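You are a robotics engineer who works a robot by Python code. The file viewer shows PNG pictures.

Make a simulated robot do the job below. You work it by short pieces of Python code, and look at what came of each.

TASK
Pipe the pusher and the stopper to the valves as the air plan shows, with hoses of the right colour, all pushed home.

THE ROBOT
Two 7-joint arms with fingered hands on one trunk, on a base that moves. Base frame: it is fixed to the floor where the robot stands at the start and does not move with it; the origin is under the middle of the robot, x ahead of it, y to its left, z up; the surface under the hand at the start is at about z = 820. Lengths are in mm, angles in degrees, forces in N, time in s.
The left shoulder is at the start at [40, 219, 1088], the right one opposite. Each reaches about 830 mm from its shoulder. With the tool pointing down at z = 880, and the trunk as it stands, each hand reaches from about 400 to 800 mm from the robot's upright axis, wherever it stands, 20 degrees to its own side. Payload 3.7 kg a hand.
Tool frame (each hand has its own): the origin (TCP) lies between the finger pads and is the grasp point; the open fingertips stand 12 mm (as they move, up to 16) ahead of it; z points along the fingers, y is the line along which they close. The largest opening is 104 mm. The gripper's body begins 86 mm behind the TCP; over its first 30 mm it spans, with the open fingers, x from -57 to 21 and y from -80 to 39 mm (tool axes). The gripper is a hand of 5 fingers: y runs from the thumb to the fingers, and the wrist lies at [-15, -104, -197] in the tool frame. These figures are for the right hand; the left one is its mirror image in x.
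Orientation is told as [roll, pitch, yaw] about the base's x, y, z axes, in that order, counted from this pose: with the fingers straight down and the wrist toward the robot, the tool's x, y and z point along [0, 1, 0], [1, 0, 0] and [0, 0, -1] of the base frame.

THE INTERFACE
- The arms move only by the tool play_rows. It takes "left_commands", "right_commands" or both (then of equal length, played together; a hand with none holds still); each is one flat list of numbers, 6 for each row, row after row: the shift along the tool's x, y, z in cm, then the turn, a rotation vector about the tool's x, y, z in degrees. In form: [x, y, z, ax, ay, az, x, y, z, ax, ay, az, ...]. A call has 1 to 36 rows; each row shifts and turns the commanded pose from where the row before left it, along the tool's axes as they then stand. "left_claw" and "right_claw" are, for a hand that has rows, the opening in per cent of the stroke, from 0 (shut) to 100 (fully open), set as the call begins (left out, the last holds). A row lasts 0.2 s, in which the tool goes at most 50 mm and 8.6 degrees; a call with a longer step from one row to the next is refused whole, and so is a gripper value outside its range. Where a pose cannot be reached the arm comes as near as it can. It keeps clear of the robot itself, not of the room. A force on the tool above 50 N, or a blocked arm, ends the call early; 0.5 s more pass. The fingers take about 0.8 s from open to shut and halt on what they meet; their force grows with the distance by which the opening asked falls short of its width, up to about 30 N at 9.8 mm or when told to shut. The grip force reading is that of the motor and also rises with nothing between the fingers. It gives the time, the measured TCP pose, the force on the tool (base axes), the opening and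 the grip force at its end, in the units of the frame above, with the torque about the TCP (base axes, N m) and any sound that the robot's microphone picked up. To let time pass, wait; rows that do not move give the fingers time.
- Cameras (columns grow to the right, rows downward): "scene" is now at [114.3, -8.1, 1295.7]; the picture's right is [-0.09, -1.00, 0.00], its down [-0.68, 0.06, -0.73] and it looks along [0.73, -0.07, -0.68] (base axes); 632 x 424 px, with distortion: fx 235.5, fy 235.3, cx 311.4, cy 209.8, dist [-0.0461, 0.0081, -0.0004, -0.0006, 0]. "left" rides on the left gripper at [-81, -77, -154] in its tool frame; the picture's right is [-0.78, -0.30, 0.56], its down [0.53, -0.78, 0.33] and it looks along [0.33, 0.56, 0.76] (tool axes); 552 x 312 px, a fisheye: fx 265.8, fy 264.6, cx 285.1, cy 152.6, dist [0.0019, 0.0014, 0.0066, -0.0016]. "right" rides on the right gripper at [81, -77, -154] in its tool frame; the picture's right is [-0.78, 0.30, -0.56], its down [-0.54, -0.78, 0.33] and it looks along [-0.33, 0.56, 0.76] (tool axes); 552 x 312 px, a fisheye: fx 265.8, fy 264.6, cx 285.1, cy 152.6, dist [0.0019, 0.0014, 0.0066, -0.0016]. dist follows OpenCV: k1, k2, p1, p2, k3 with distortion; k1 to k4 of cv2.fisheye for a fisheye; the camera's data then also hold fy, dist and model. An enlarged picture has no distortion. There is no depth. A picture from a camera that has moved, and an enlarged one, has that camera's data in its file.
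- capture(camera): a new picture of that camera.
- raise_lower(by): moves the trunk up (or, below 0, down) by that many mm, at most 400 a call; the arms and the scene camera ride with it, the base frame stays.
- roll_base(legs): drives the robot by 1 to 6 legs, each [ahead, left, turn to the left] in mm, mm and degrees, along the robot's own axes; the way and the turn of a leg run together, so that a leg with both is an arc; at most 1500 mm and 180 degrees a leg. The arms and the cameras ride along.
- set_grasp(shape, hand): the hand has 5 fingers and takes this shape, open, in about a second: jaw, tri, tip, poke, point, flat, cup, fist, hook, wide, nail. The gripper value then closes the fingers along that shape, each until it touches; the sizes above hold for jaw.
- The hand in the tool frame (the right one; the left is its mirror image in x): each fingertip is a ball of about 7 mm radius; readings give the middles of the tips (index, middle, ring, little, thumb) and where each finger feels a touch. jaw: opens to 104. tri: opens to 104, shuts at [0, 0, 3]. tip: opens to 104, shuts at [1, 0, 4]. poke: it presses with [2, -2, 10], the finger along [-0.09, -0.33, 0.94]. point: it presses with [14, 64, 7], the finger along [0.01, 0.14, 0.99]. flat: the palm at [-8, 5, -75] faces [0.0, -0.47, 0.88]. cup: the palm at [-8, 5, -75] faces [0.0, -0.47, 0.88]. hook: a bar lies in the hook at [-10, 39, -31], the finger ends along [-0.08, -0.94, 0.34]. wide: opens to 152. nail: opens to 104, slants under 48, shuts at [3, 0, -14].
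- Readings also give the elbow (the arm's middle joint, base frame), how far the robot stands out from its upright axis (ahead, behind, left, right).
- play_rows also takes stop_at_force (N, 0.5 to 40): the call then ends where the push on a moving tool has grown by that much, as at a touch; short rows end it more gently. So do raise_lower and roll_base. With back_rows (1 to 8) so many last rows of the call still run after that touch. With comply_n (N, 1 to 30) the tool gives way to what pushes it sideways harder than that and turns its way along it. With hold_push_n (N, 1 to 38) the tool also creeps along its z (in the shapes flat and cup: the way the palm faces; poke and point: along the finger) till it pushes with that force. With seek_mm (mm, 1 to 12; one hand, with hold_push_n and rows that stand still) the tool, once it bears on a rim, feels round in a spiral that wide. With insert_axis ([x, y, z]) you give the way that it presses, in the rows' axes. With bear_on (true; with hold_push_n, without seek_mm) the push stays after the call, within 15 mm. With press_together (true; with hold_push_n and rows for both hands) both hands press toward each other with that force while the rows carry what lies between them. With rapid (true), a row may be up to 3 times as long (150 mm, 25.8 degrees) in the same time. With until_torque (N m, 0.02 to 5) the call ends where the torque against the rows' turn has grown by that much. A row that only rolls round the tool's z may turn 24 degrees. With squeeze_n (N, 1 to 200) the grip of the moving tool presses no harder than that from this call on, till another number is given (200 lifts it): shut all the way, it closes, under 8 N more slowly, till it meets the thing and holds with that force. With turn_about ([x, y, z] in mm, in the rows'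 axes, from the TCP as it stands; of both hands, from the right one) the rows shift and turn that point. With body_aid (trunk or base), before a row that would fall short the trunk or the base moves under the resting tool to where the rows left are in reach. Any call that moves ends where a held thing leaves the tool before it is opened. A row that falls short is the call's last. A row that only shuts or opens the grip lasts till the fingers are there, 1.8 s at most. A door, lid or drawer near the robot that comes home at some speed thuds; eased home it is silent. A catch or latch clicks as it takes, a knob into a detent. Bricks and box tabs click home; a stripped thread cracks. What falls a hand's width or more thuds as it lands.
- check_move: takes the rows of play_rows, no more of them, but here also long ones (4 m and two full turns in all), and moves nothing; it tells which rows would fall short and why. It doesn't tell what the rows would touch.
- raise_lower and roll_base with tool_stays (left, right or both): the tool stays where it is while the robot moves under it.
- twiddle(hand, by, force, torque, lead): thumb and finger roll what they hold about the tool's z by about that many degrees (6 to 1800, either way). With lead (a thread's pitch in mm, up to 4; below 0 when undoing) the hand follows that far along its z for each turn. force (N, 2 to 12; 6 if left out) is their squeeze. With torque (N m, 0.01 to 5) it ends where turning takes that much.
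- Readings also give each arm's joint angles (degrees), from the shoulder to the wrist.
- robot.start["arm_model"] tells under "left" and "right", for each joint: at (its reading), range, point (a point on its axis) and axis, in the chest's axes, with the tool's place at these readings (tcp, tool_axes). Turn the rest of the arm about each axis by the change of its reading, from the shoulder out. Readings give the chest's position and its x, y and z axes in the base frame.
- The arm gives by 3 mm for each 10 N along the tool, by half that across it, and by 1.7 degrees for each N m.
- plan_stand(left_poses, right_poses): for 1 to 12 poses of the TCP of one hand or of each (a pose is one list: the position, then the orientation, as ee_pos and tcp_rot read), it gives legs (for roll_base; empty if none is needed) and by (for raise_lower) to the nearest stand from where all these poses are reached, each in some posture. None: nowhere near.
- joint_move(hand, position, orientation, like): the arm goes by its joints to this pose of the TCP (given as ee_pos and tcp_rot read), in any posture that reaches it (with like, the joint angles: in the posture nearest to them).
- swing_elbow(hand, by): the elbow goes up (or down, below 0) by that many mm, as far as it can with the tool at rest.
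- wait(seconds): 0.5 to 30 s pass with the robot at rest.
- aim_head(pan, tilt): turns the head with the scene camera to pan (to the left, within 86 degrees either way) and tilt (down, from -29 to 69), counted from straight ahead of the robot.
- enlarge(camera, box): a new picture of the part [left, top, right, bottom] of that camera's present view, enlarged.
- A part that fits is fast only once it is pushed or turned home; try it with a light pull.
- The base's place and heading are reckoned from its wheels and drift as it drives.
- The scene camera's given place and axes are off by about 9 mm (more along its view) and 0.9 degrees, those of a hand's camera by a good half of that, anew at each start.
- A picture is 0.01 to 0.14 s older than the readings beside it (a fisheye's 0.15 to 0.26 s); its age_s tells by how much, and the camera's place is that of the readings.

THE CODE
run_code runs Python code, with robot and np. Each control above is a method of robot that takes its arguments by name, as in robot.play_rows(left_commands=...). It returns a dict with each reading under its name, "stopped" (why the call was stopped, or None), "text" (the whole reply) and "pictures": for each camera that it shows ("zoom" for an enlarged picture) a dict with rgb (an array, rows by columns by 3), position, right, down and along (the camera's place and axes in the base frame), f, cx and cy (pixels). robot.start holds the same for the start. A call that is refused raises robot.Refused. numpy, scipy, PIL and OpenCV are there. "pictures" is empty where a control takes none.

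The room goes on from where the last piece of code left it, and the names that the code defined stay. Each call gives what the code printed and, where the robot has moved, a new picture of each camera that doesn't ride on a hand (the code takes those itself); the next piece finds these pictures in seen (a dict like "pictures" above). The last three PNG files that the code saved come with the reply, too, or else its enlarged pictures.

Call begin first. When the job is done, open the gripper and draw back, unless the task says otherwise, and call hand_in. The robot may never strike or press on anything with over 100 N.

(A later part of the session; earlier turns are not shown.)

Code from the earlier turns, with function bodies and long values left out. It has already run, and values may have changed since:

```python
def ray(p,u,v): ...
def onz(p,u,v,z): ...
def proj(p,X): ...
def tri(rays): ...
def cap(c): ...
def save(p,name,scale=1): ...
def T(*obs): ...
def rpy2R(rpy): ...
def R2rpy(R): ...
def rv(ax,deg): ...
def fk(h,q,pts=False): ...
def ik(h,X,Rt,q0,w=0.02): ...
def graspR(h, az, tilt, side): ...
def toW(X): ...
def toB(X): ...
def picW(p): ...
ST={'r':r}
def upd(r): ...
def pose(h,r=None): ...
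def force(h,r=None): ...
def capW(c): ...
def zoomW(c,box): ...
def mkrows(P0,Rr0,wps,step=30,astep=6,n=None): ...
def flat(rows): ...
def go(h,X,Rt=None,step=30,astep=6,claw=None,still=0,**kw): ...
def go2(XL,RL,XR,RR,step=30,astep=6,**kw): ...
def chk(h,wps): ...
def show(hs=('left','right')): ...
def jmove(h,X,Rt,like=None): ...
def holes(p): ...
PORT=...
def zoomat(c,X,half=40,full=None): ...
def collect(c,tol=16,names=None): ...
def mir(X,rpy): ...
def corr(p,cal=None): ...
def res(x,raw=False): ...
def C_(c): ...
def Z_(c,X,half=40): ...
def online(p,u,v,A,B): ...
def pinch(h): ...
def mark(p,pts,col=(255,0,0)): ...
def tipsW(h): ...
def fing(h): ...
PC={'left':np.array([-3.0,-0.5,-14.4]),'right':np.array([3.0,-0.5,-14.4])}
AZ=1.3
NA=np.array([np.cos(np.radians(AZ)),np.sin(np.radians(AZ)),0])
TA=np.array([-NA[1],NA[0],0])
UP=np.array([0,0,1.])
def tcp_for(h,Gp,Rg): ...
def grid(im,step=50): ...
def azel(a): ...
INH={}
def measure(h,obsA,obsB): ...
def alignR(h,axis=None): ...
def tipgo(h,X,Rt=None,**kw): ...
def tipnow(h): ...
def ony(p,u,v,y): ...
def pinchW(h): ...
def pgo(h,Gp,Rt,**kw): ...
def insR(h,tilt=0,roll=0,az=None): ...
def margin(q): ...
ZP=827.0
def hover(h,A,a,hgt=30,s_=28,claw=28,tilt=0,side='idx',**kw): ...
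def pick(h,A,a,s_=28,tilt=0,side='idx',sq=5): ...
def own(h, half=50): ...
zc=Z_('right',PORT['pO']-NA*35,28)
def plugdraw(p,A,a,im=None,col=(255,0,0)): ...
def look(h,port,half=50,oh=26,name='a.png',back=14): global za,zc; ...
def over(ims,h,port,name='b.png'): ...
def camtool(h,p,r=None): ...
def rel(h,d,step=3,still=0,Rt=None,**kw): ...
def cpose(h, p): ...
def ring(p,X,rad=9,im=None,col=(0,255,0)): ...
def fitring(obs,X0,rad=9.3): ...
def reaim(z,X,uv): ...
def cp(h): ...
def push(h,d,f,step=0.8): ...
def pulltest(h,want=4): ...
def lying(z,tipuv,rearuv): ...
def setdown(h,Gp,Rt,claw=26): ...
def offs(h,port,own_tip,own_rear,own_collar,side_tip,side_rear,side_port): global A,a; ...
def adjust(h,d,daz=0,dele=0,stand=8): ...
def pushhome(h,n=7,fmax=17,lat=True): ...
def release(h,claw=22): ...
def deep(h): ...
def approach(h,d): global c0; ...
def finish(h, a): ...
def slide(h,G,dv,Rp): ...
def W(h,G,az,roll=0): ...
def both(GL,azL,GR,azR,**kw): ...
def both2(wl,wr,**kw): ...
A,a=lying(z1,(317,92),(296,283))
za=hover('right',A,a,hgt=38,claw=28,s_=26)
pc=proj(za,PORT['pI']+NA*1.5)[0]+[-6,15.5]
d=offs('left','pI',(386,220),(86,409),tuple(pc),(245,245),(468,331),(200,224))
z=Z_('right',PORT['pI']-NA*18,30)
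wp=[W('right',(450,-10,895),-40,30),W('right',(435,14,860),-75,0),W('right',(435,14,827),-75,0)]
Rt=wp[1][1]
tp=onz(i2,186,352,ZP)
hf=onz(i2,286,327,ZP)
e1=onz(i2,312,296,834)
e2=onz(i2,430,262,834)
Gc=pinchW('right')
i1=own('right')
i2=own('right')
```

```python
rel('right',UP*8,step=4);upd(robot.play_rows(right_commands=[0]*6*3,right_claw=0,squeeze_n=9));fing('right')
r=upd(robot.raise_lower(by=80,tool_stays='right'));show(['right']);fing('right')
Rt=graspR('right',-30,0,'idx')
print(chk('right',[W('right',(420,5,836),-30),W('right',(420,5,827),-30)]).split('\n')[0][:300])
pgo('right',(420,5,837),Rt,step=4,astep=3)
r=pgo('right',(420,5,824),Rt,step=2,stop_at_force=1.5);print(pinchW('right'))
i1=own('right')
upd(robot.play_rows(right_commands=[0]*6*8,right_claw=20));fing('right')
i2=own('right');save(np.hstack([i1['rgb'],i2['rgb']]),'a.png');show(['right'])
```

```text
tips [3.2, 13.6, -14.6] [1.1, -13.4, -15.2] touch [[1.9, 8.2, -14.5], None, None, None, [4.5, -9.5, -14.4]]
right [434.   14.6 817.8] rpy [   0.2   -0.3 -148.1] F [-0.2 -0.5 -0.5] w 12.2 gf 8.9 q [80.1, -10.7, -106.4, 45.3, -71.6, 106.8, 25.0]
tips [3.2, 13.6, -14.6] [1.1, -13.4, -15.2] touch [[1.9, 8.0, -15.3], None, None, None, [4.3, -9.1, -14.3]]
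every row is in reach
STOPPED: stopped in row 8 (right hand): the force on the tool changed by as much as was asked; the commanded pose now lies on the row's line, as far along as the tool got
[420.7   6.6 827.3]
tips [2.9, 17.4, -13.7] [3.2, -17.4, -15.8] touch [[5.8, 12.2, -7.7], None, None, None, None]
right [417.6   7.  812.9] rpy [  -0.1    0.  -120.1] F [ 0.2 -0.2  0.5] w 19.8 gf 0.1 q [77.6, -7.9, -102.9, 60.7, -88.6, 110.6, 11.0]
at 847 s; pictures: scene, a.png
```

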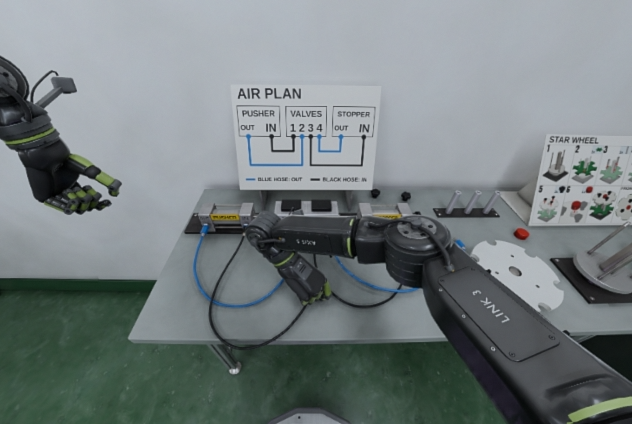

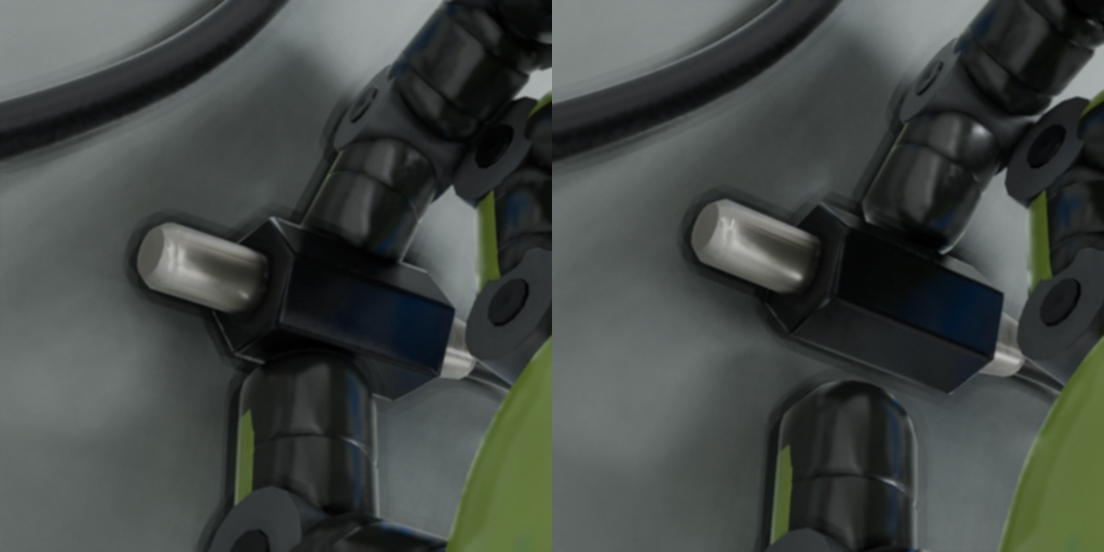

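```python
upd(robot.play_rows(right_commands=[0]*6*8,right_claw=30));fing('right')
i1=own('right')
upd(robot.wait(seconds=2))
i2=own('right');save(np.hstack([i1['rgb'],i2['rgb']]),'a.png')
```

```text
tips [1.6, 23.4, -13.9] [1.7, -22.4, -14.9] touch [[4.8, 17.8, -8.5], None, None, None, None]
at 851 s; pictures: scene, a.png
```

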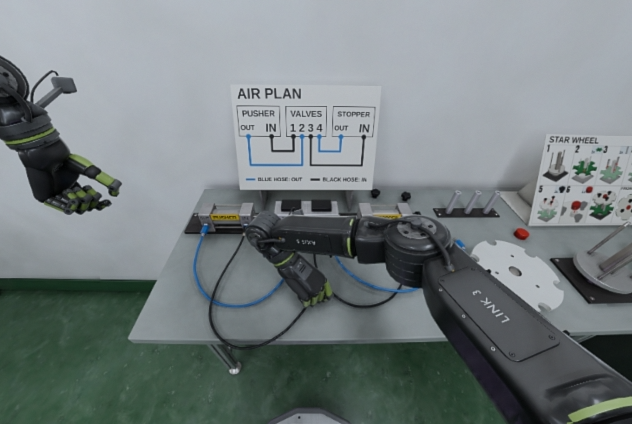

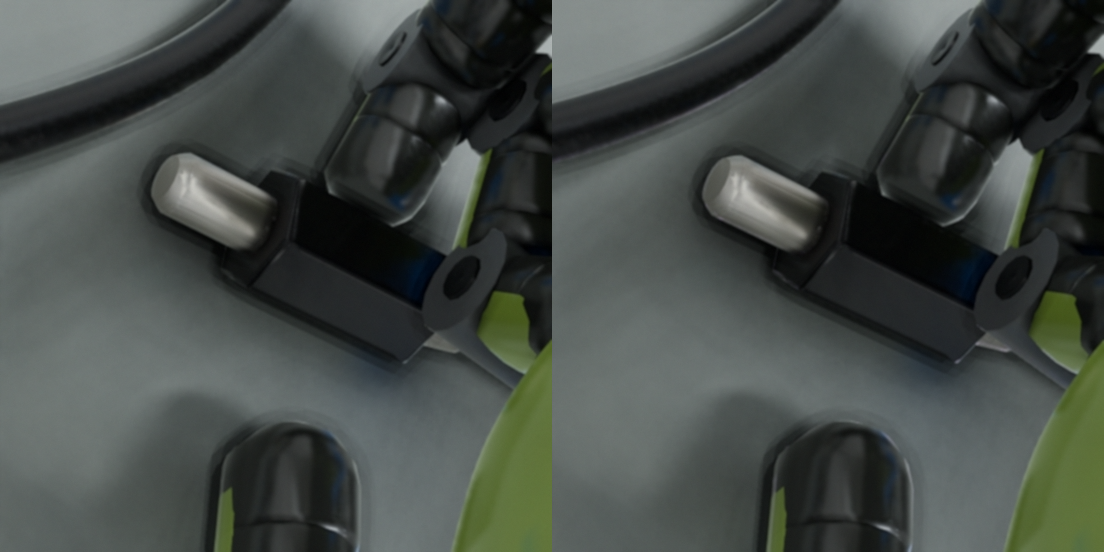

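```python
P,R_=pose('right')
rel('right',R_[:,1]*5.5-R_[:,0]*3,step=1.5,still=1)
upd(robot.play_rows(right_commands=[0]*6*3,hold_push_n=3))
upd(robot.play_rows(right_commands=[0]*6*8,right_claw=0,squeeze_n=5,hold_push_n=3));fing('right')
rel('right',UP*10,step=5,still=1);fing('right');print(deep('right'))
upd(robot.play_rows(right_commands=[0]*6*4,right_claw=0,squeeze_n=12));fing('right');show(['right'])
save(own('right'),'a.png')
cz=ST['r']['chest position'][2];print(cz)
for dy in (280,340,400):
  for roll in (-5,-12,-18):
    Rt=insR('right',0,roll);Xt=PORT['v1']-NA*12-Rt@PC['right']-[0,dy,cz]
    q,e=ik('right',Xt,Rt,np.array([85,20,-110,55,-110,95,-50.]));print(dy,roll,np.round(q),round(e,1),round(margin(q)))
```

```text
tips [4.9, 9.0, -14.2] [2.1, -17.7, -15.2] touch [[4.7, 6.3, -14.4], None, None, None, [2.4, -12.8, -14.4]]
tips [4.9, 9.0, -14.2] [2.1, -17.7, -15.2] touch [[2.9, 4.2, -16.3], None, None, None, [2.4, -13.2, -14.1]]
True
tips [2.8, 8.6, -12.5] [3.0, -16.3, -14.5] touch [[3.5, 4.7, -14.0], None, None, None, [3.2, -11.0, -13.0]]
right [411.5   4.6 821.6] rpy [  -0.1    0.  -120.1] F [ 0.1 -0.1 -0.4] w 7.6 gf 12.3 q [78.4, -6.4, -102.2, 64.2, -87.7, 111.3, 13.1]
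1163.7
280 -5 [  88.    7. -116.   52. -105.   97.  -45.] 0.0 18
280 -12 [  86.    3. -118.   47. -109.  101.  -45.] 0.0 14
280 -18 [  84.   -1. -119.   42. -112.  104.  -47.] 0.0 11
340 -5 [  89.   16. -116.   58. -108.   95.  -47.] 0.0 20
340 -12 [  88.   12. -119.   55. -110.   98.  -46.] 0.0 17
340 -18 [  86.    8. -121.   51. -113.  101.  -46.] 0.0 14
400 -5 [  88.   24. -115.   60. -112.   93.  -50.] 0.0 22
400 -12 [  88.   20. -119.   58. -114.   96.  -48.] 0.0 19
400 -18 [  87.   17. -121.   56. -116.   98.  -47.] 0.0 17
at 857 s; pictures: scene, a.png
```

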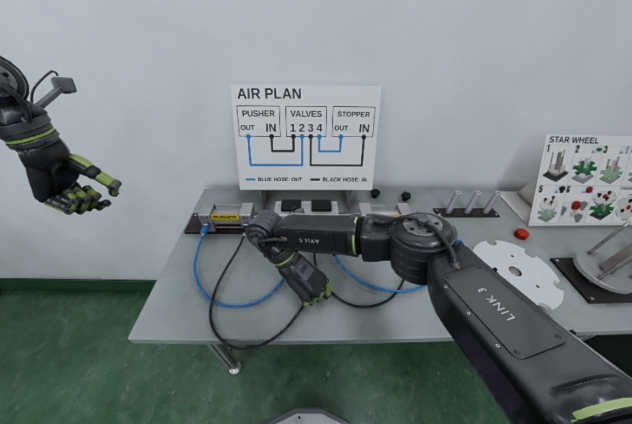

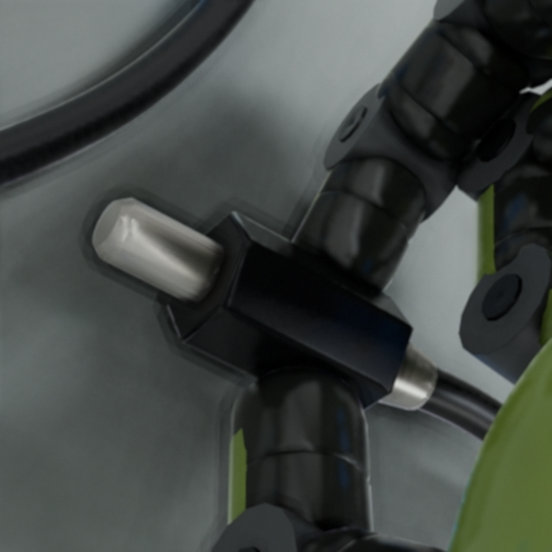

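```python
go('right',*W('right',(430,8,865),-20,5),step=8,astep=4)
go('right',*W('right',(465,20,900),0,15),step=8,astep=4)
r=upd(robot.roll_base(legs=[[0,300,0]],tool_stays='right'))
print(r['robot x, y, heading'],toW(np.r_[r['robot x, y, heading'][:2],0]));show();fing('right')
go('left',(470,520,1040),insR('left',0,50,0),step=35,still=2)
upd(robot.wait(seconds=0.5))
z=Z_('scene',PORT['v1'],22)
for u,v,dd_ in holes(z):
    o,dd=ray(z,u,v);e=PORT['v1']-o;print('v1 shift',(o+dd*(e@dd))-PORT['v1'])
S1=C_('scene');save(mark(S1,list(PORT.values())),'a.png',2)
```

```text
[257.6, 632.4, -18.0] [  2.4 299.3   0. ]
left [ 449.7  677.9 1088.8] rpy [ 0.2 40.2 90.1] F [ 0.8  0.2 -0.7] w 22.8 gf 0.0 q [119.4, 67.8, -101.5, 88.0, -76.3, 105.1, -68.5]
right [463.4  22.7 886.2] rpy [  0.1  14.9 -90.1] F [ 0.1  0.3 -0.1] w 7.0 gf 12.4 q [95.5, 48.8, -107.6, 103.5, -102.5, 94.0, -34.8]
tips [2.9, 9.0, -12.8] [1.7, -15.4, -14.0] touch [[1.6, 4.9, -12.9], None, None, None, [2.2, -10.2, -13.3]]
v1 shift [ 0.  -2.3  1. ]
at 870 s; pictures: scene, a.png
```

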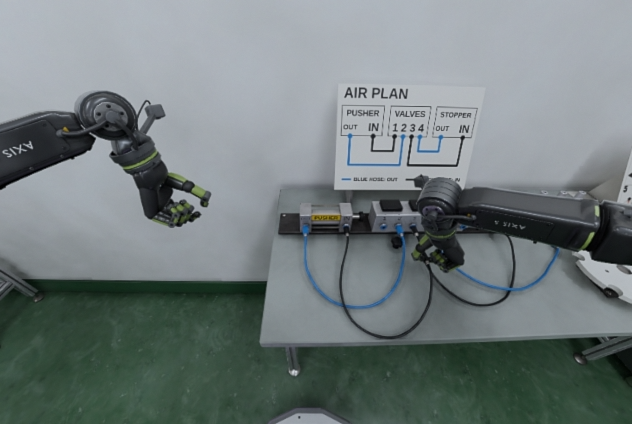

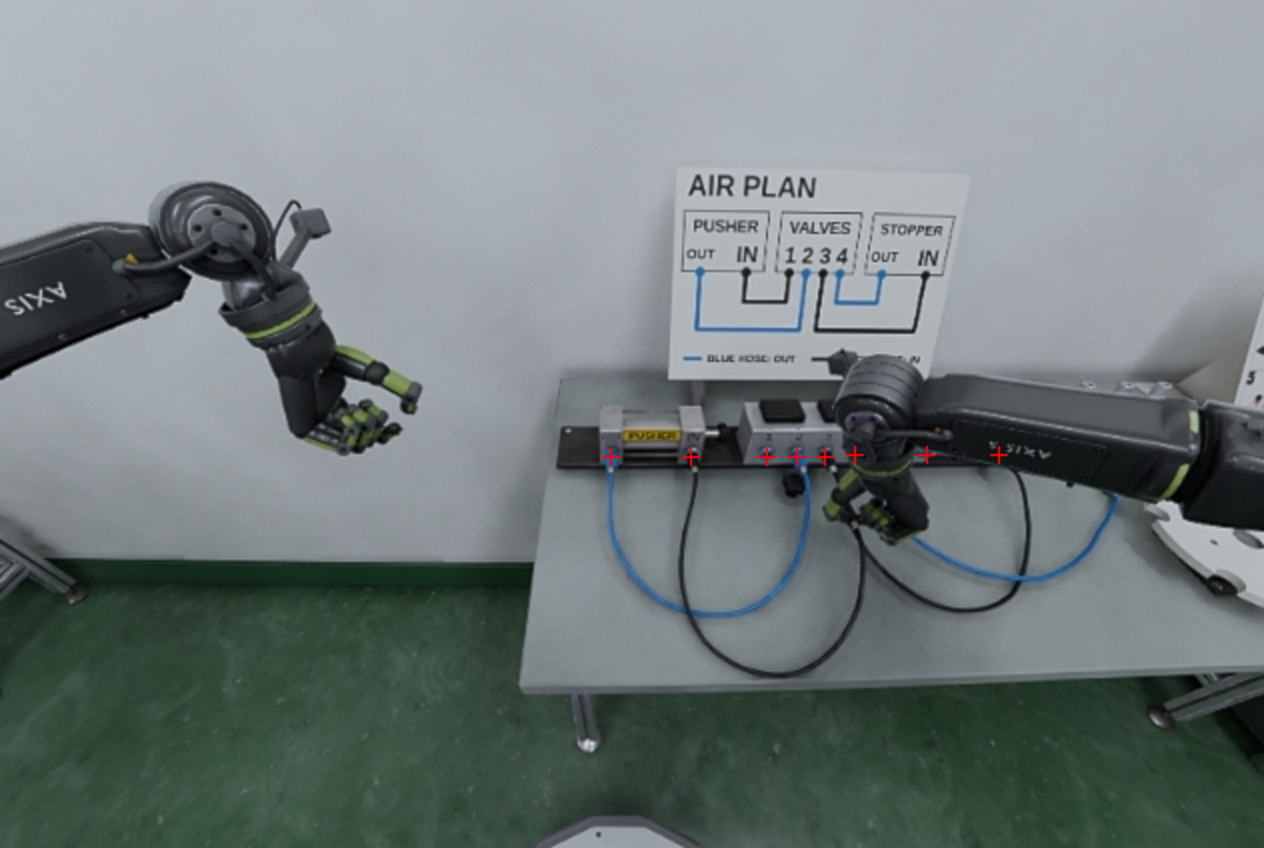

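```python
PORT['v1']=PORT['v1']+[0,-2,0]
Rr=insR('right',0,-15)
print(chk('right',[W('right',(520,85,900),0,-5),(tcp_for('right',PORT['v1']-NA*46+UP*25,Rr),Rr),(tcp_for('right',PORT['v1']-NA*10,Rr),Rr)]).split('\n')[0][:300])
go('right',*W('right',(515,85,900),0,-5),step=8,astep=4)
pgo('right',PORT['v1']-NA*47+UP*25+TA*3,Rr,step=8,astep=4)
r=pgo('right',PORT['v1']-NA*46+TA*2,Rr,step=3,stop_at_force=2)
go('left',(495,390,920),insR('left',0,72,0),step=30,still=2)
upd(robot.wait(seconds=0.5));show();fing('right')
ims=look('right','v1',back=24,oh=30)
```

```text
every row is in reach
left [496.3 389.3 917. ] rpy [-0.5 71.9 89.6] F [0.1 0.3 0.2] w 22.8 gf 0.1 q [86.1, 47.9, -99.2, 94.5, -65.4, 54.3, -54.6]
right [551.   81.9 851.4] rpy [  0.  -14.8 -89. ] F [ 0.1 -0.5  0.1] w 6.8 gf 11.9 q [89.9, 10.7, -120.4, 66.1, -107.6, 104.6, -35.0]
tips [6.6, 8.9, -12.9] [5.8, -16.4, -13.5] touch [[7.0, 5.0, -13.8], None, None, None, [6.0, -10.9, -13.3]]
at 878 s; pictures: scene, a.png
```

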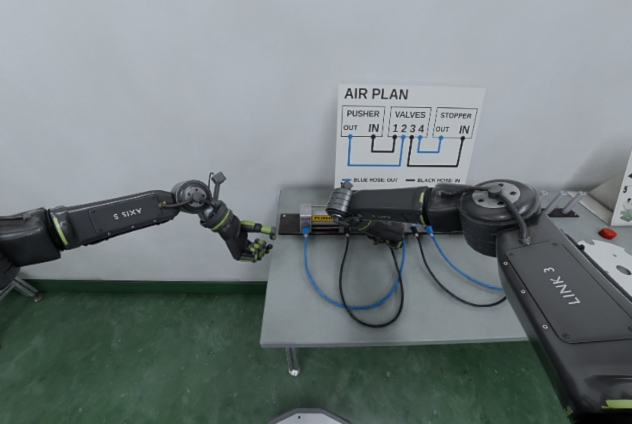

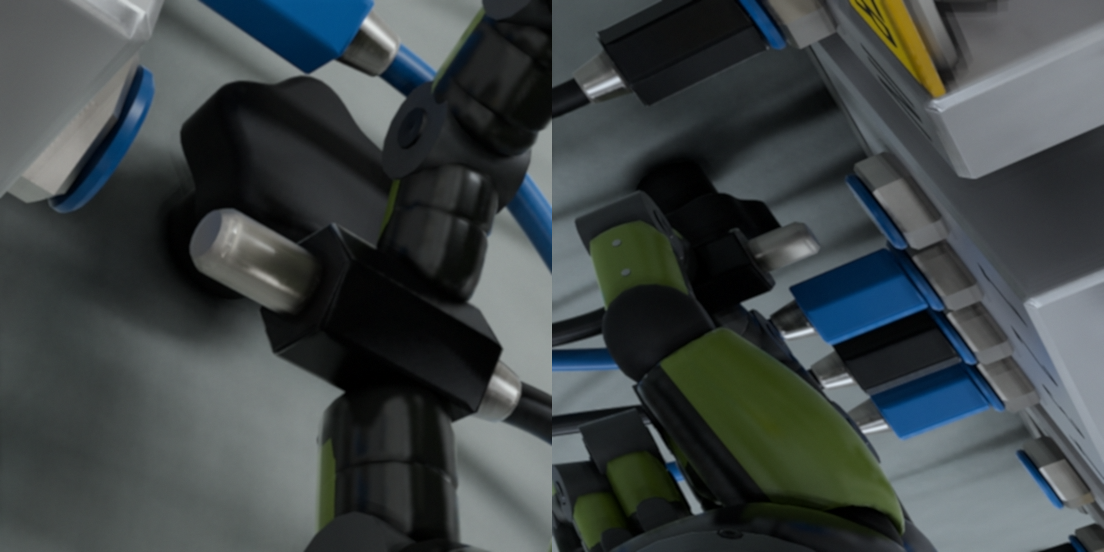

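```python
d=offs('right','v1',(206,234),(509,399),(100,140),(260,236),(52,325),(321,213))
az_,el_=azel(a)
adjust('right',d,daz=np.clip((AZ-az_)*0.6,-4,4),dele=np.clip(-el_*0.5,-3,3),stand=10);show(['right']);fing('right')
ims=look('right','v1',back=24,oh=30,name='b.png')
```

```text
pred own [106.8 160.6] pred side [313.1 216. ]
reaim deg 0.87
reaim deg 0.23
tip [588.3  92.5 865.5] [0.2 0.2] rear [534.9  82.7 860.9] [1.4 1.4] len 54.5 az,el (10.4, 4.8) in hand [ 37.5  -6.  -16.2] [ 98. -14. -12.]
tip-port (n,t,z) [-14.3   4.9   1.2]
right [554.1  80.1 851.9] rpy [ -2.6 -15.  -91.8] F [ 0.2 -0.1  0.2] w 6.7 gf 12.5 q [88.6, 8.4, -119.9, 58.8, -105.4, 106.3, -38.7]
tips [5.9, 9.4, -12.8] [5.8, -16.4, -13.5] touch [[6.0, 4.8, -13.2], None, None, None, [6.7, -10.3, -13.0]]
at 881 s; pictures: scene, a.png, b.png
```

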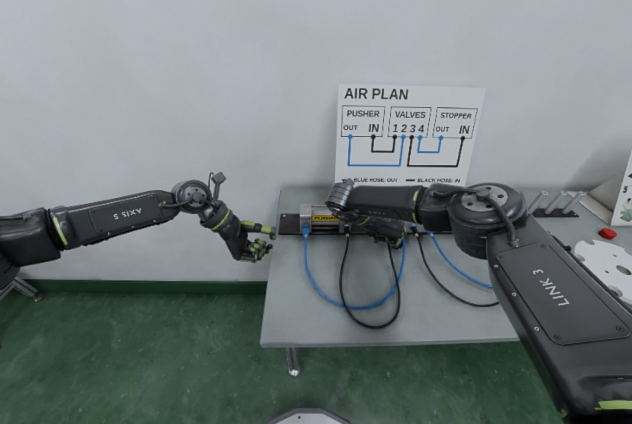

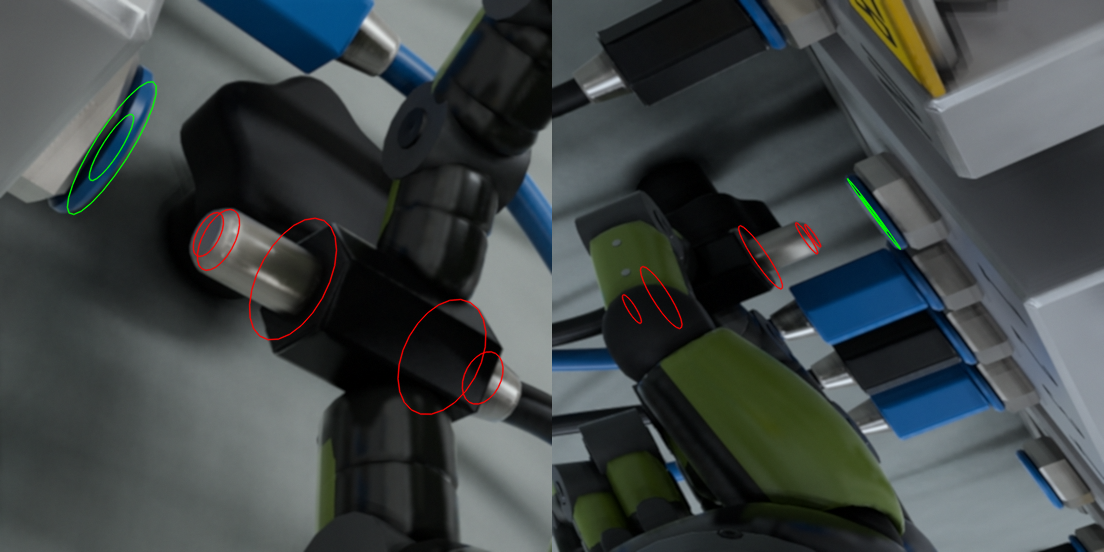

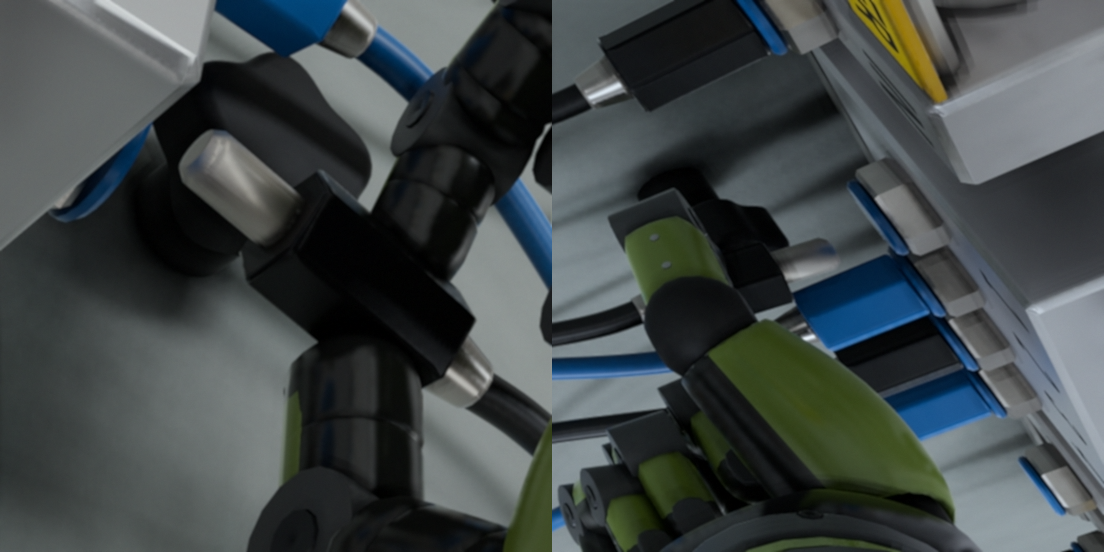

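```python
pc=proj(za,PORT['v1']+NA*1.5)[0]+[-6.8,-20.6];print(pc)
d=offs('right','v1',(196,153),(482,392),(101,148),(277,256),(86,312),(324,218))
```

```text
[ 98.8 146.6]
pred own [105.6 167.2] pred side [314.6 222. ]
reaim deg 0.8
reaim deg 0.28
tip [590.1  78.2 863.4] [1.3 1.3] rear [543.6  90.1 864.5] [0.5 0.5] len 48.0 az,el (-14.3, -1.3) in hand [ 35.6   3.7 -12.5] [98. 20.  3.]
tip-port (n,t,z) [-12.8  -9.4  -1. ]
at 881 s; pictures: a.png
```

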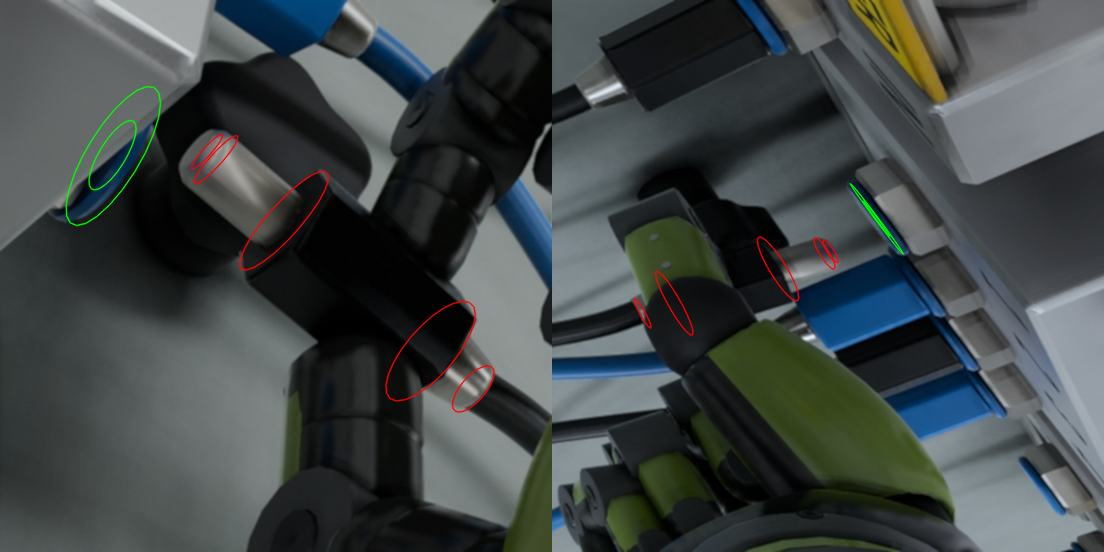

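```python
i0=own('right')
adjust('right',d,daz=11,dele=0,stand=12);show(['right']);fing('right')
i1=own('right');save(np.hstack([i0['rgb'],i1['rgb']]),'c.png')
ims=look('right','v1',back=24,oh=30,name='b.png')
```

```text
right [555.9  83.3 853. ] rpy [ -2.7 -14.9 -81.2] F [-0.2 -0.2 -0.5] w 6.7 gf 12.2 q [91.0, 11.2, -121.6, 68.7, -109.6, 102.4, -40.5]
tips [5.9, 8.6, -11.8] [2.4, -15.0, -15.2] touch [[5.2, 6.1, -12.6], None, None, None, [4.2, -9.8, -13.1]]
at 883 s; pictures: scene, c.png, b.png
```

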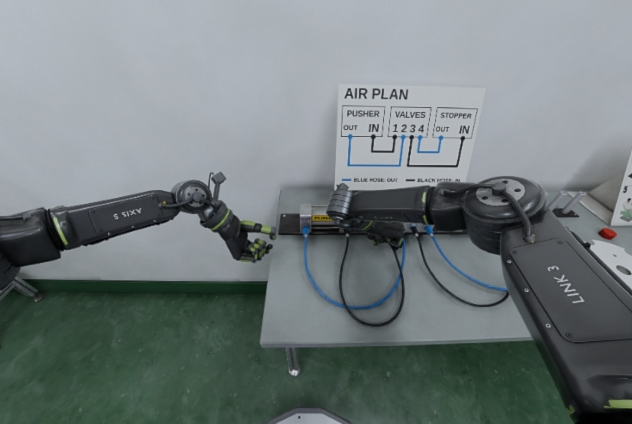

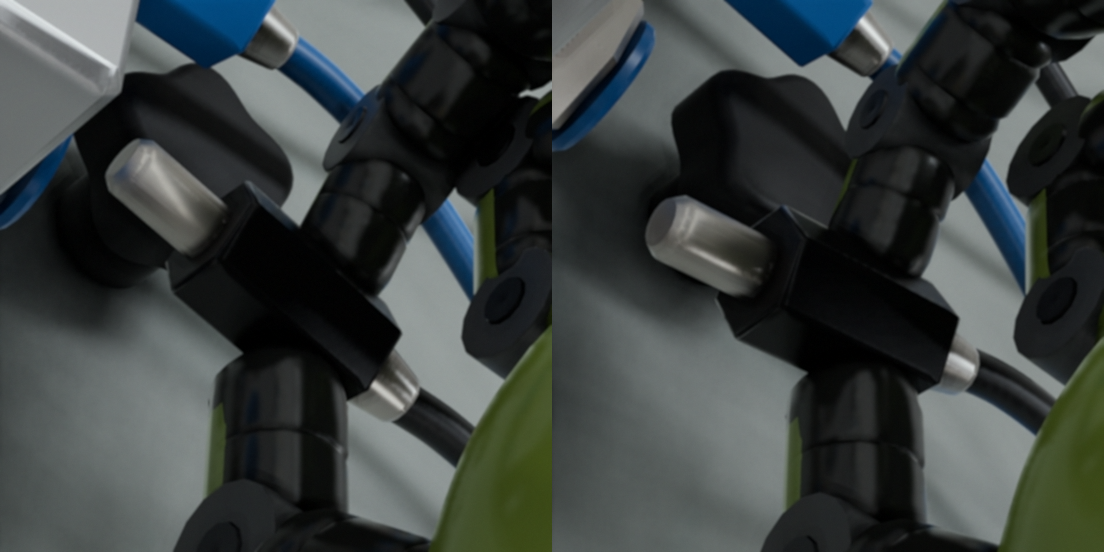

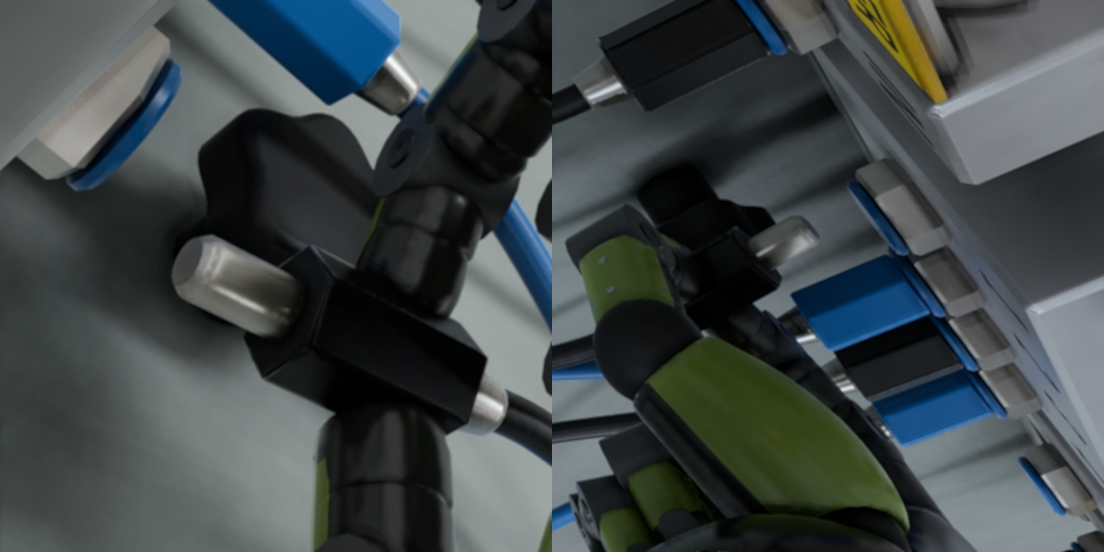

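```python
def tiponly(h,port,own_tip,own_rear,own_collar,side_tip,side_port):
    global A,a
    Pp=PORT[port];z1=reaim(za,Pp+NA*1.5,own_collar);z2=reaim(zc,Pp,side_port)
    A,e=T((z1,*own_tip),(z2,*side_tip))
    o,dd=ray(z1,*own_rear);t0=(A-o)@dd;h2=48.3**2-np.linalg.norm(o+dd*t0-A)**2
    cands=[o+dd*(t0+sg*np.sqrt(max(h2,0))) for sg in(1,-1)]
    B=max(cands,key=lambda B:(A-B)@NA);a=(A-B)/np.linalg.norm(A-B)
    P,R_=pose(h);INH[h]=(R_.T@(A-P),R_.T@a)
    d=A-Pp;d=np.array([d@NA,d@TA,d[2]]);g=A-a*31-Pp
    print('tip-port',d,e,'az,el',azel(a),'pinch off axis',round(g@TA,1),round(g[2],1))
    save(np.hstack([ring(z,Pp,im=plugdraw(z,A,a)) for z in (z1,z2)]),'a.png');return d
d=tiponly('right','v1',(187,262),(497,410),(122,125),(258,230),(324,218))
```

```text
reaim deg 0.6
reaim deg 0.29
tip-port [-13.4  11.6   0.9] [0.6 0.6] az,el (15.4, -2.4) pinch off axis 4.1 2.2
at 883 s; pictures: a.png
```

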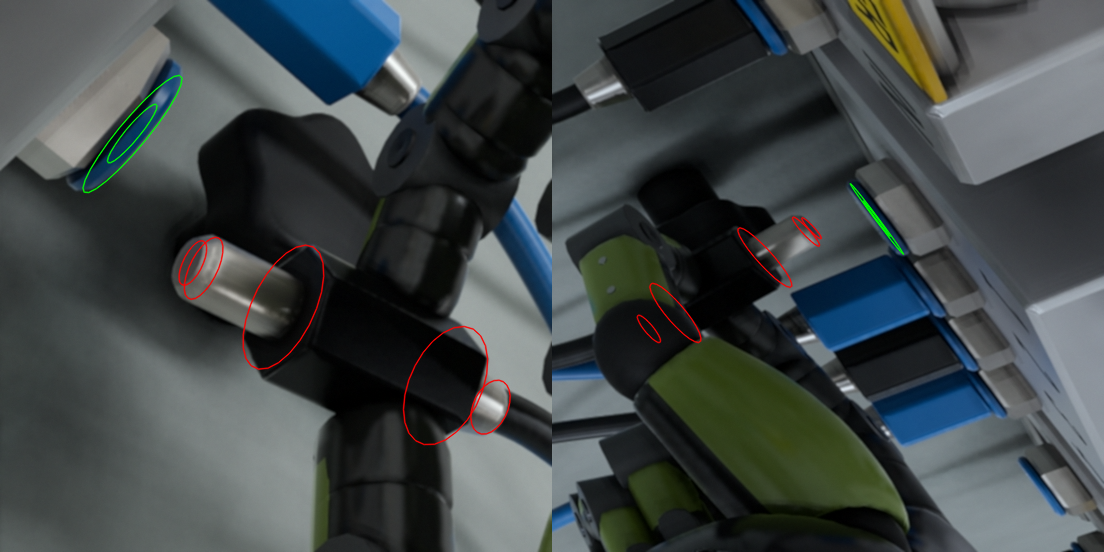

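```python
def pinchmove(h,dv,daz=0,dele=0,s_=31):
    P,R_=pose(h);g=INH[h][0]-INH[h][1]*s_;Gc=P+R_@g
    Rt=rv(UP,daz)@rv(TA,-dele)@R_
    go(h,Gc+np.array(dv)-Rt@g,Rt,step=1.5,astep=1.5,still=3)
pinchmove('right',-TA*4-UP*1.5,daz=-4);show(['right']);fing('right')
ims=look('right','v1',back=24,oh=30,name='b.png')
```

```text
right [555.1  79.6 851.2] rpy [ -2.9 -14.6 -84.8] F [-0.3 -0.3 -0.3] w 6.6 gf 12.1 q [90.1, 10.7, -121.0, 65.5, -108.1, 103.4, -40.1]
tips [5.9, 8.6, -11.8] [2.4, -15.0, -15.2] touch [[5.2, 5.9, -13.1], None, None, None, [4.5, -9.3, -12.9]]
at 885 s; pictures: scene, b.png
```

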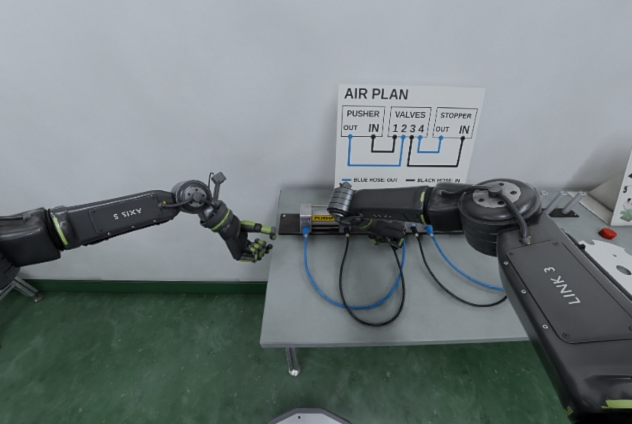

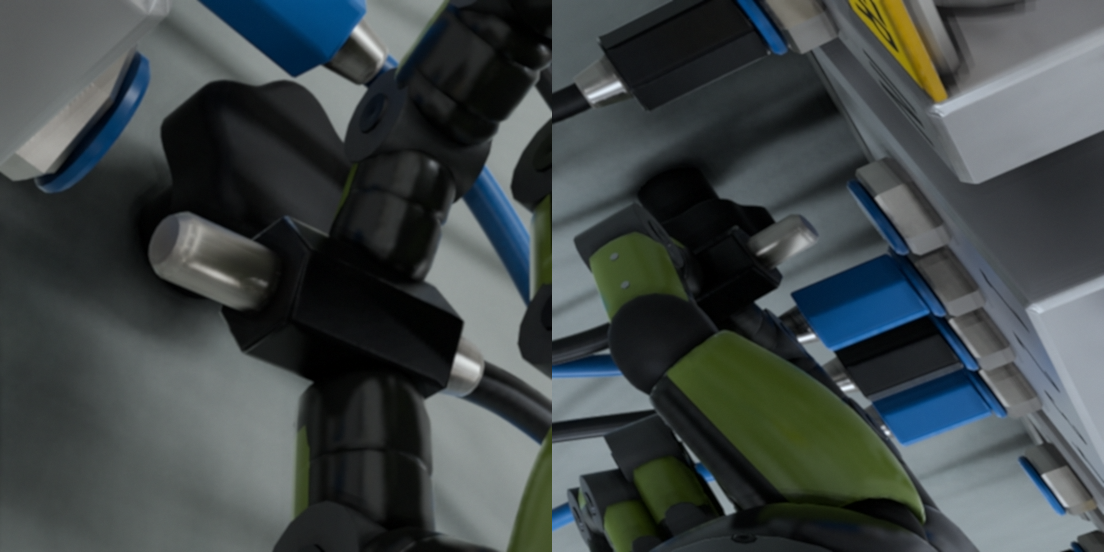

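```python
d=tiponly('right','v1',(163,240),(473,370),(90,121),(256,229),(324,218))
g=A-a*31-PORT['v1']
pinchmove('right',-TA*np.clip(g@TA+1,-3,3)+UP*np.clip(-d[2],-2,2)+NA*2,daz=-6);show(['right']);fing('right')
ims=look('right','v1',back=24,oh=30,name='b.png')
```

```text
reaim deg 1.42
reaim deg 0.28
tip-port [-13.6   6.5  -1.6] [0.6 0.6] az,el (13.4, -4.0) pinch off axis -0.0 0.5
right [555.4  78.9 854.3] rpy [ -2.6 -14.9 -91. ] F [-0.2  0.  -0.3] w 6.8 gf 12.3 q [88.9, 8.9, -120.0, 59.6, -105.7, 106.0, -39.0]
tips [3.3, 8.8, -12.8] [4.0, -15.0, -14.3] touch [[2.5, 4.6, -13.0], None, None, None, [4.8, -10.6, -12.9]]
at 886 s; pictures: scene, a.png, b.png
```

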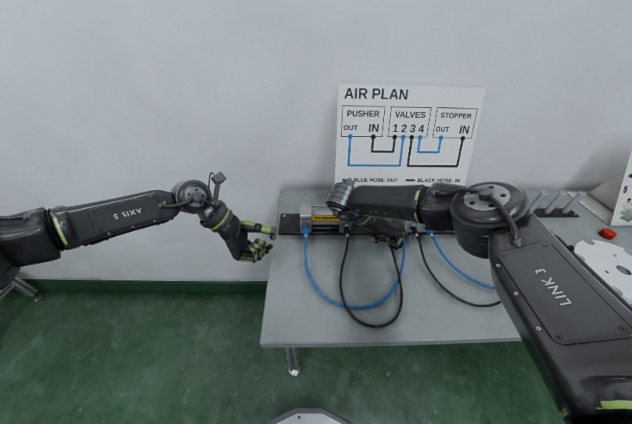

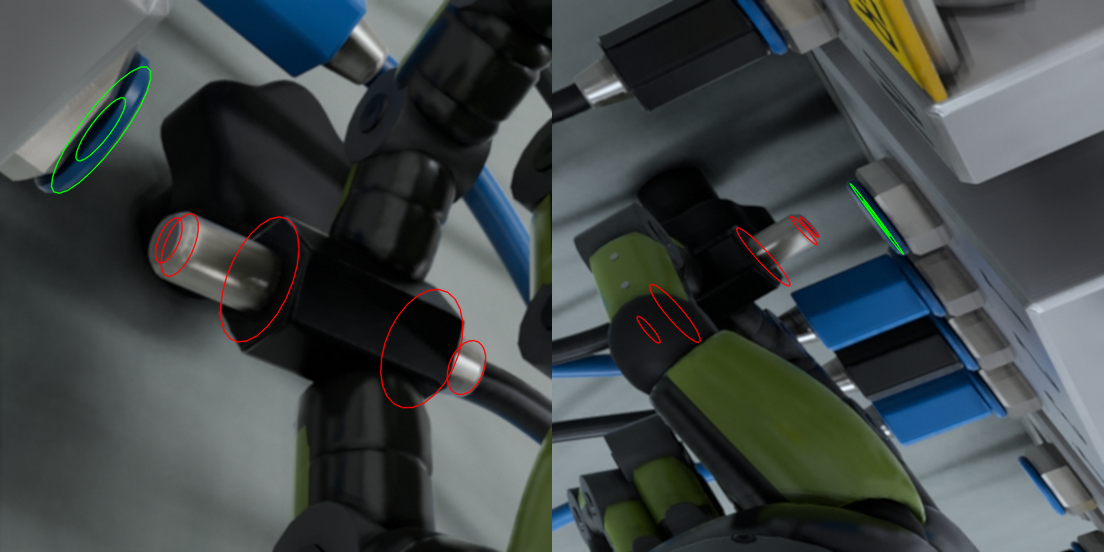

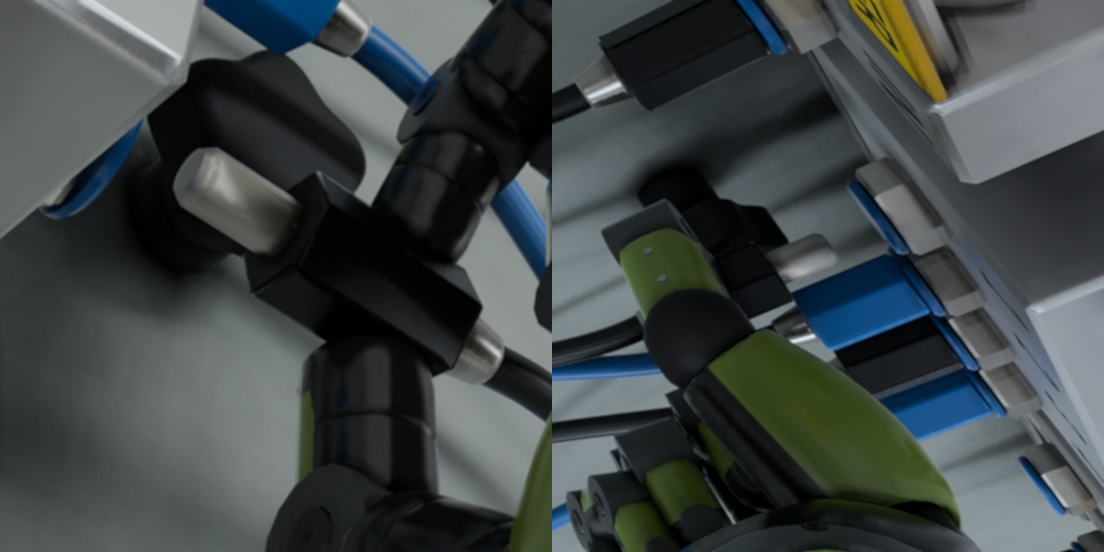

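```python
d=tiponly('right','v1',(188,173),(492,363),(93,145),(276,250),(324,218))
rel('right',NA*(-d[0]-5)-TA*d[1]-UP*d[2],step=1.2,still=3);show(['right']);fing('right')
ims=look('right','v1',back=20,oh=30,name='b.png')
```

```text
reaim deg 0.81
reaim deg 0.28
tip-port [-12.5  -5.   -0.3] [0.8 0.8] az,el (-4.2, -4.0) pinch off axis -2.1 1.9
right [563.7  83.5 852.9] rpy [ -2.6 -14.9 -90.9] F [-0.1 -0.2  0.2] w 6.9 gf 12.4 q [88.3, 7.0, -120.0, 55.8, -105.8, 105.6, -40.9]
tips [4.2, 9.0, -13.4] [2.3, -14.7, -14.0] touch [[3.1, 4.6, -13.0], None, None, None, [3.4, -10.6, -13.6]]
at 889 s; pictures: scene, a.png, b.png
```

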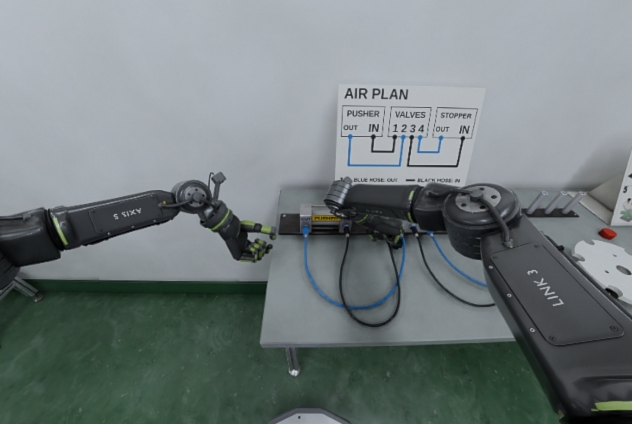

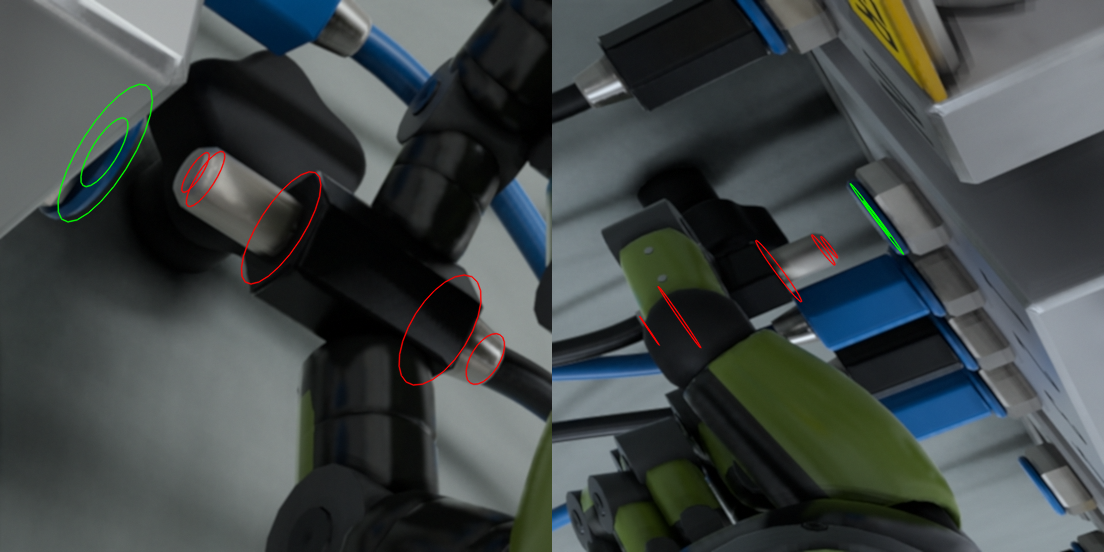

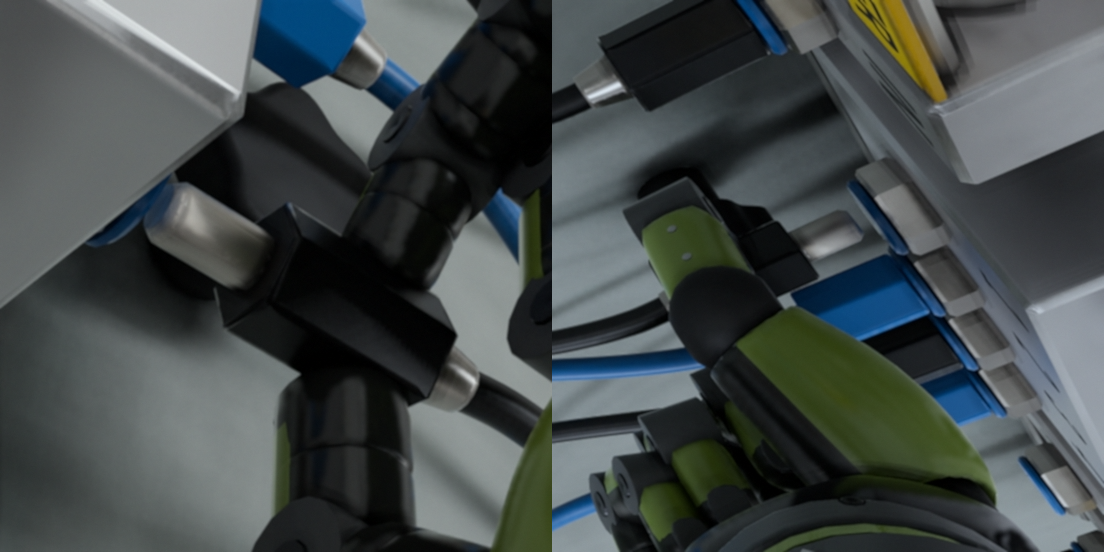

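```python
d=tiponly('right','v1',(160,206),(468,390),(135,173),(301,226),(324,218))
if abs(d[1])<3 and abs(d[2])<3:
    c0=cp('right')
    rel('right',NA*max(0,-d[0]-3)-TA*d[1]-UP*d[2],step=1.0,still=1)
    r=rel('right',NA*8,step=1.0,stop_at_force=2.5)
    upd(robot.play_rows(right_commands=[0]*6*3))
    m=cp('right')-c0;dep=m@NA+d[0];print('moved',m,'depth',round(dep,1),'F',force('right'));fing('right')
    ims=look('right','v1',back=20,oh=30,name='b.png')
```

```text
reaim deg 0.51
reaim deg 0.28
tip-port [-4.5  0.4 -1.1] [1.1 1.1] az,el (-2.5, -3.2) pinch off axis 2.5 0.7
STOPPED: stopped in row 5 (right hand): the force on the tool changed by as much as was asked; the commanded pose now lies on the row's line, as far along as the tool got
moved [ 4.7 -0.8  3.3] depth 0.2 F [-1.6 -0.1 -0.6]
tips [4.2, 9.0, -13.4] [2.3, -14.7, -14.0] touch [[2.8, 5.5, -13.5], None, None, None, [3.0, -10.6, -13.6]]
at 892 s; pictures: scene, a.png, b.png
```

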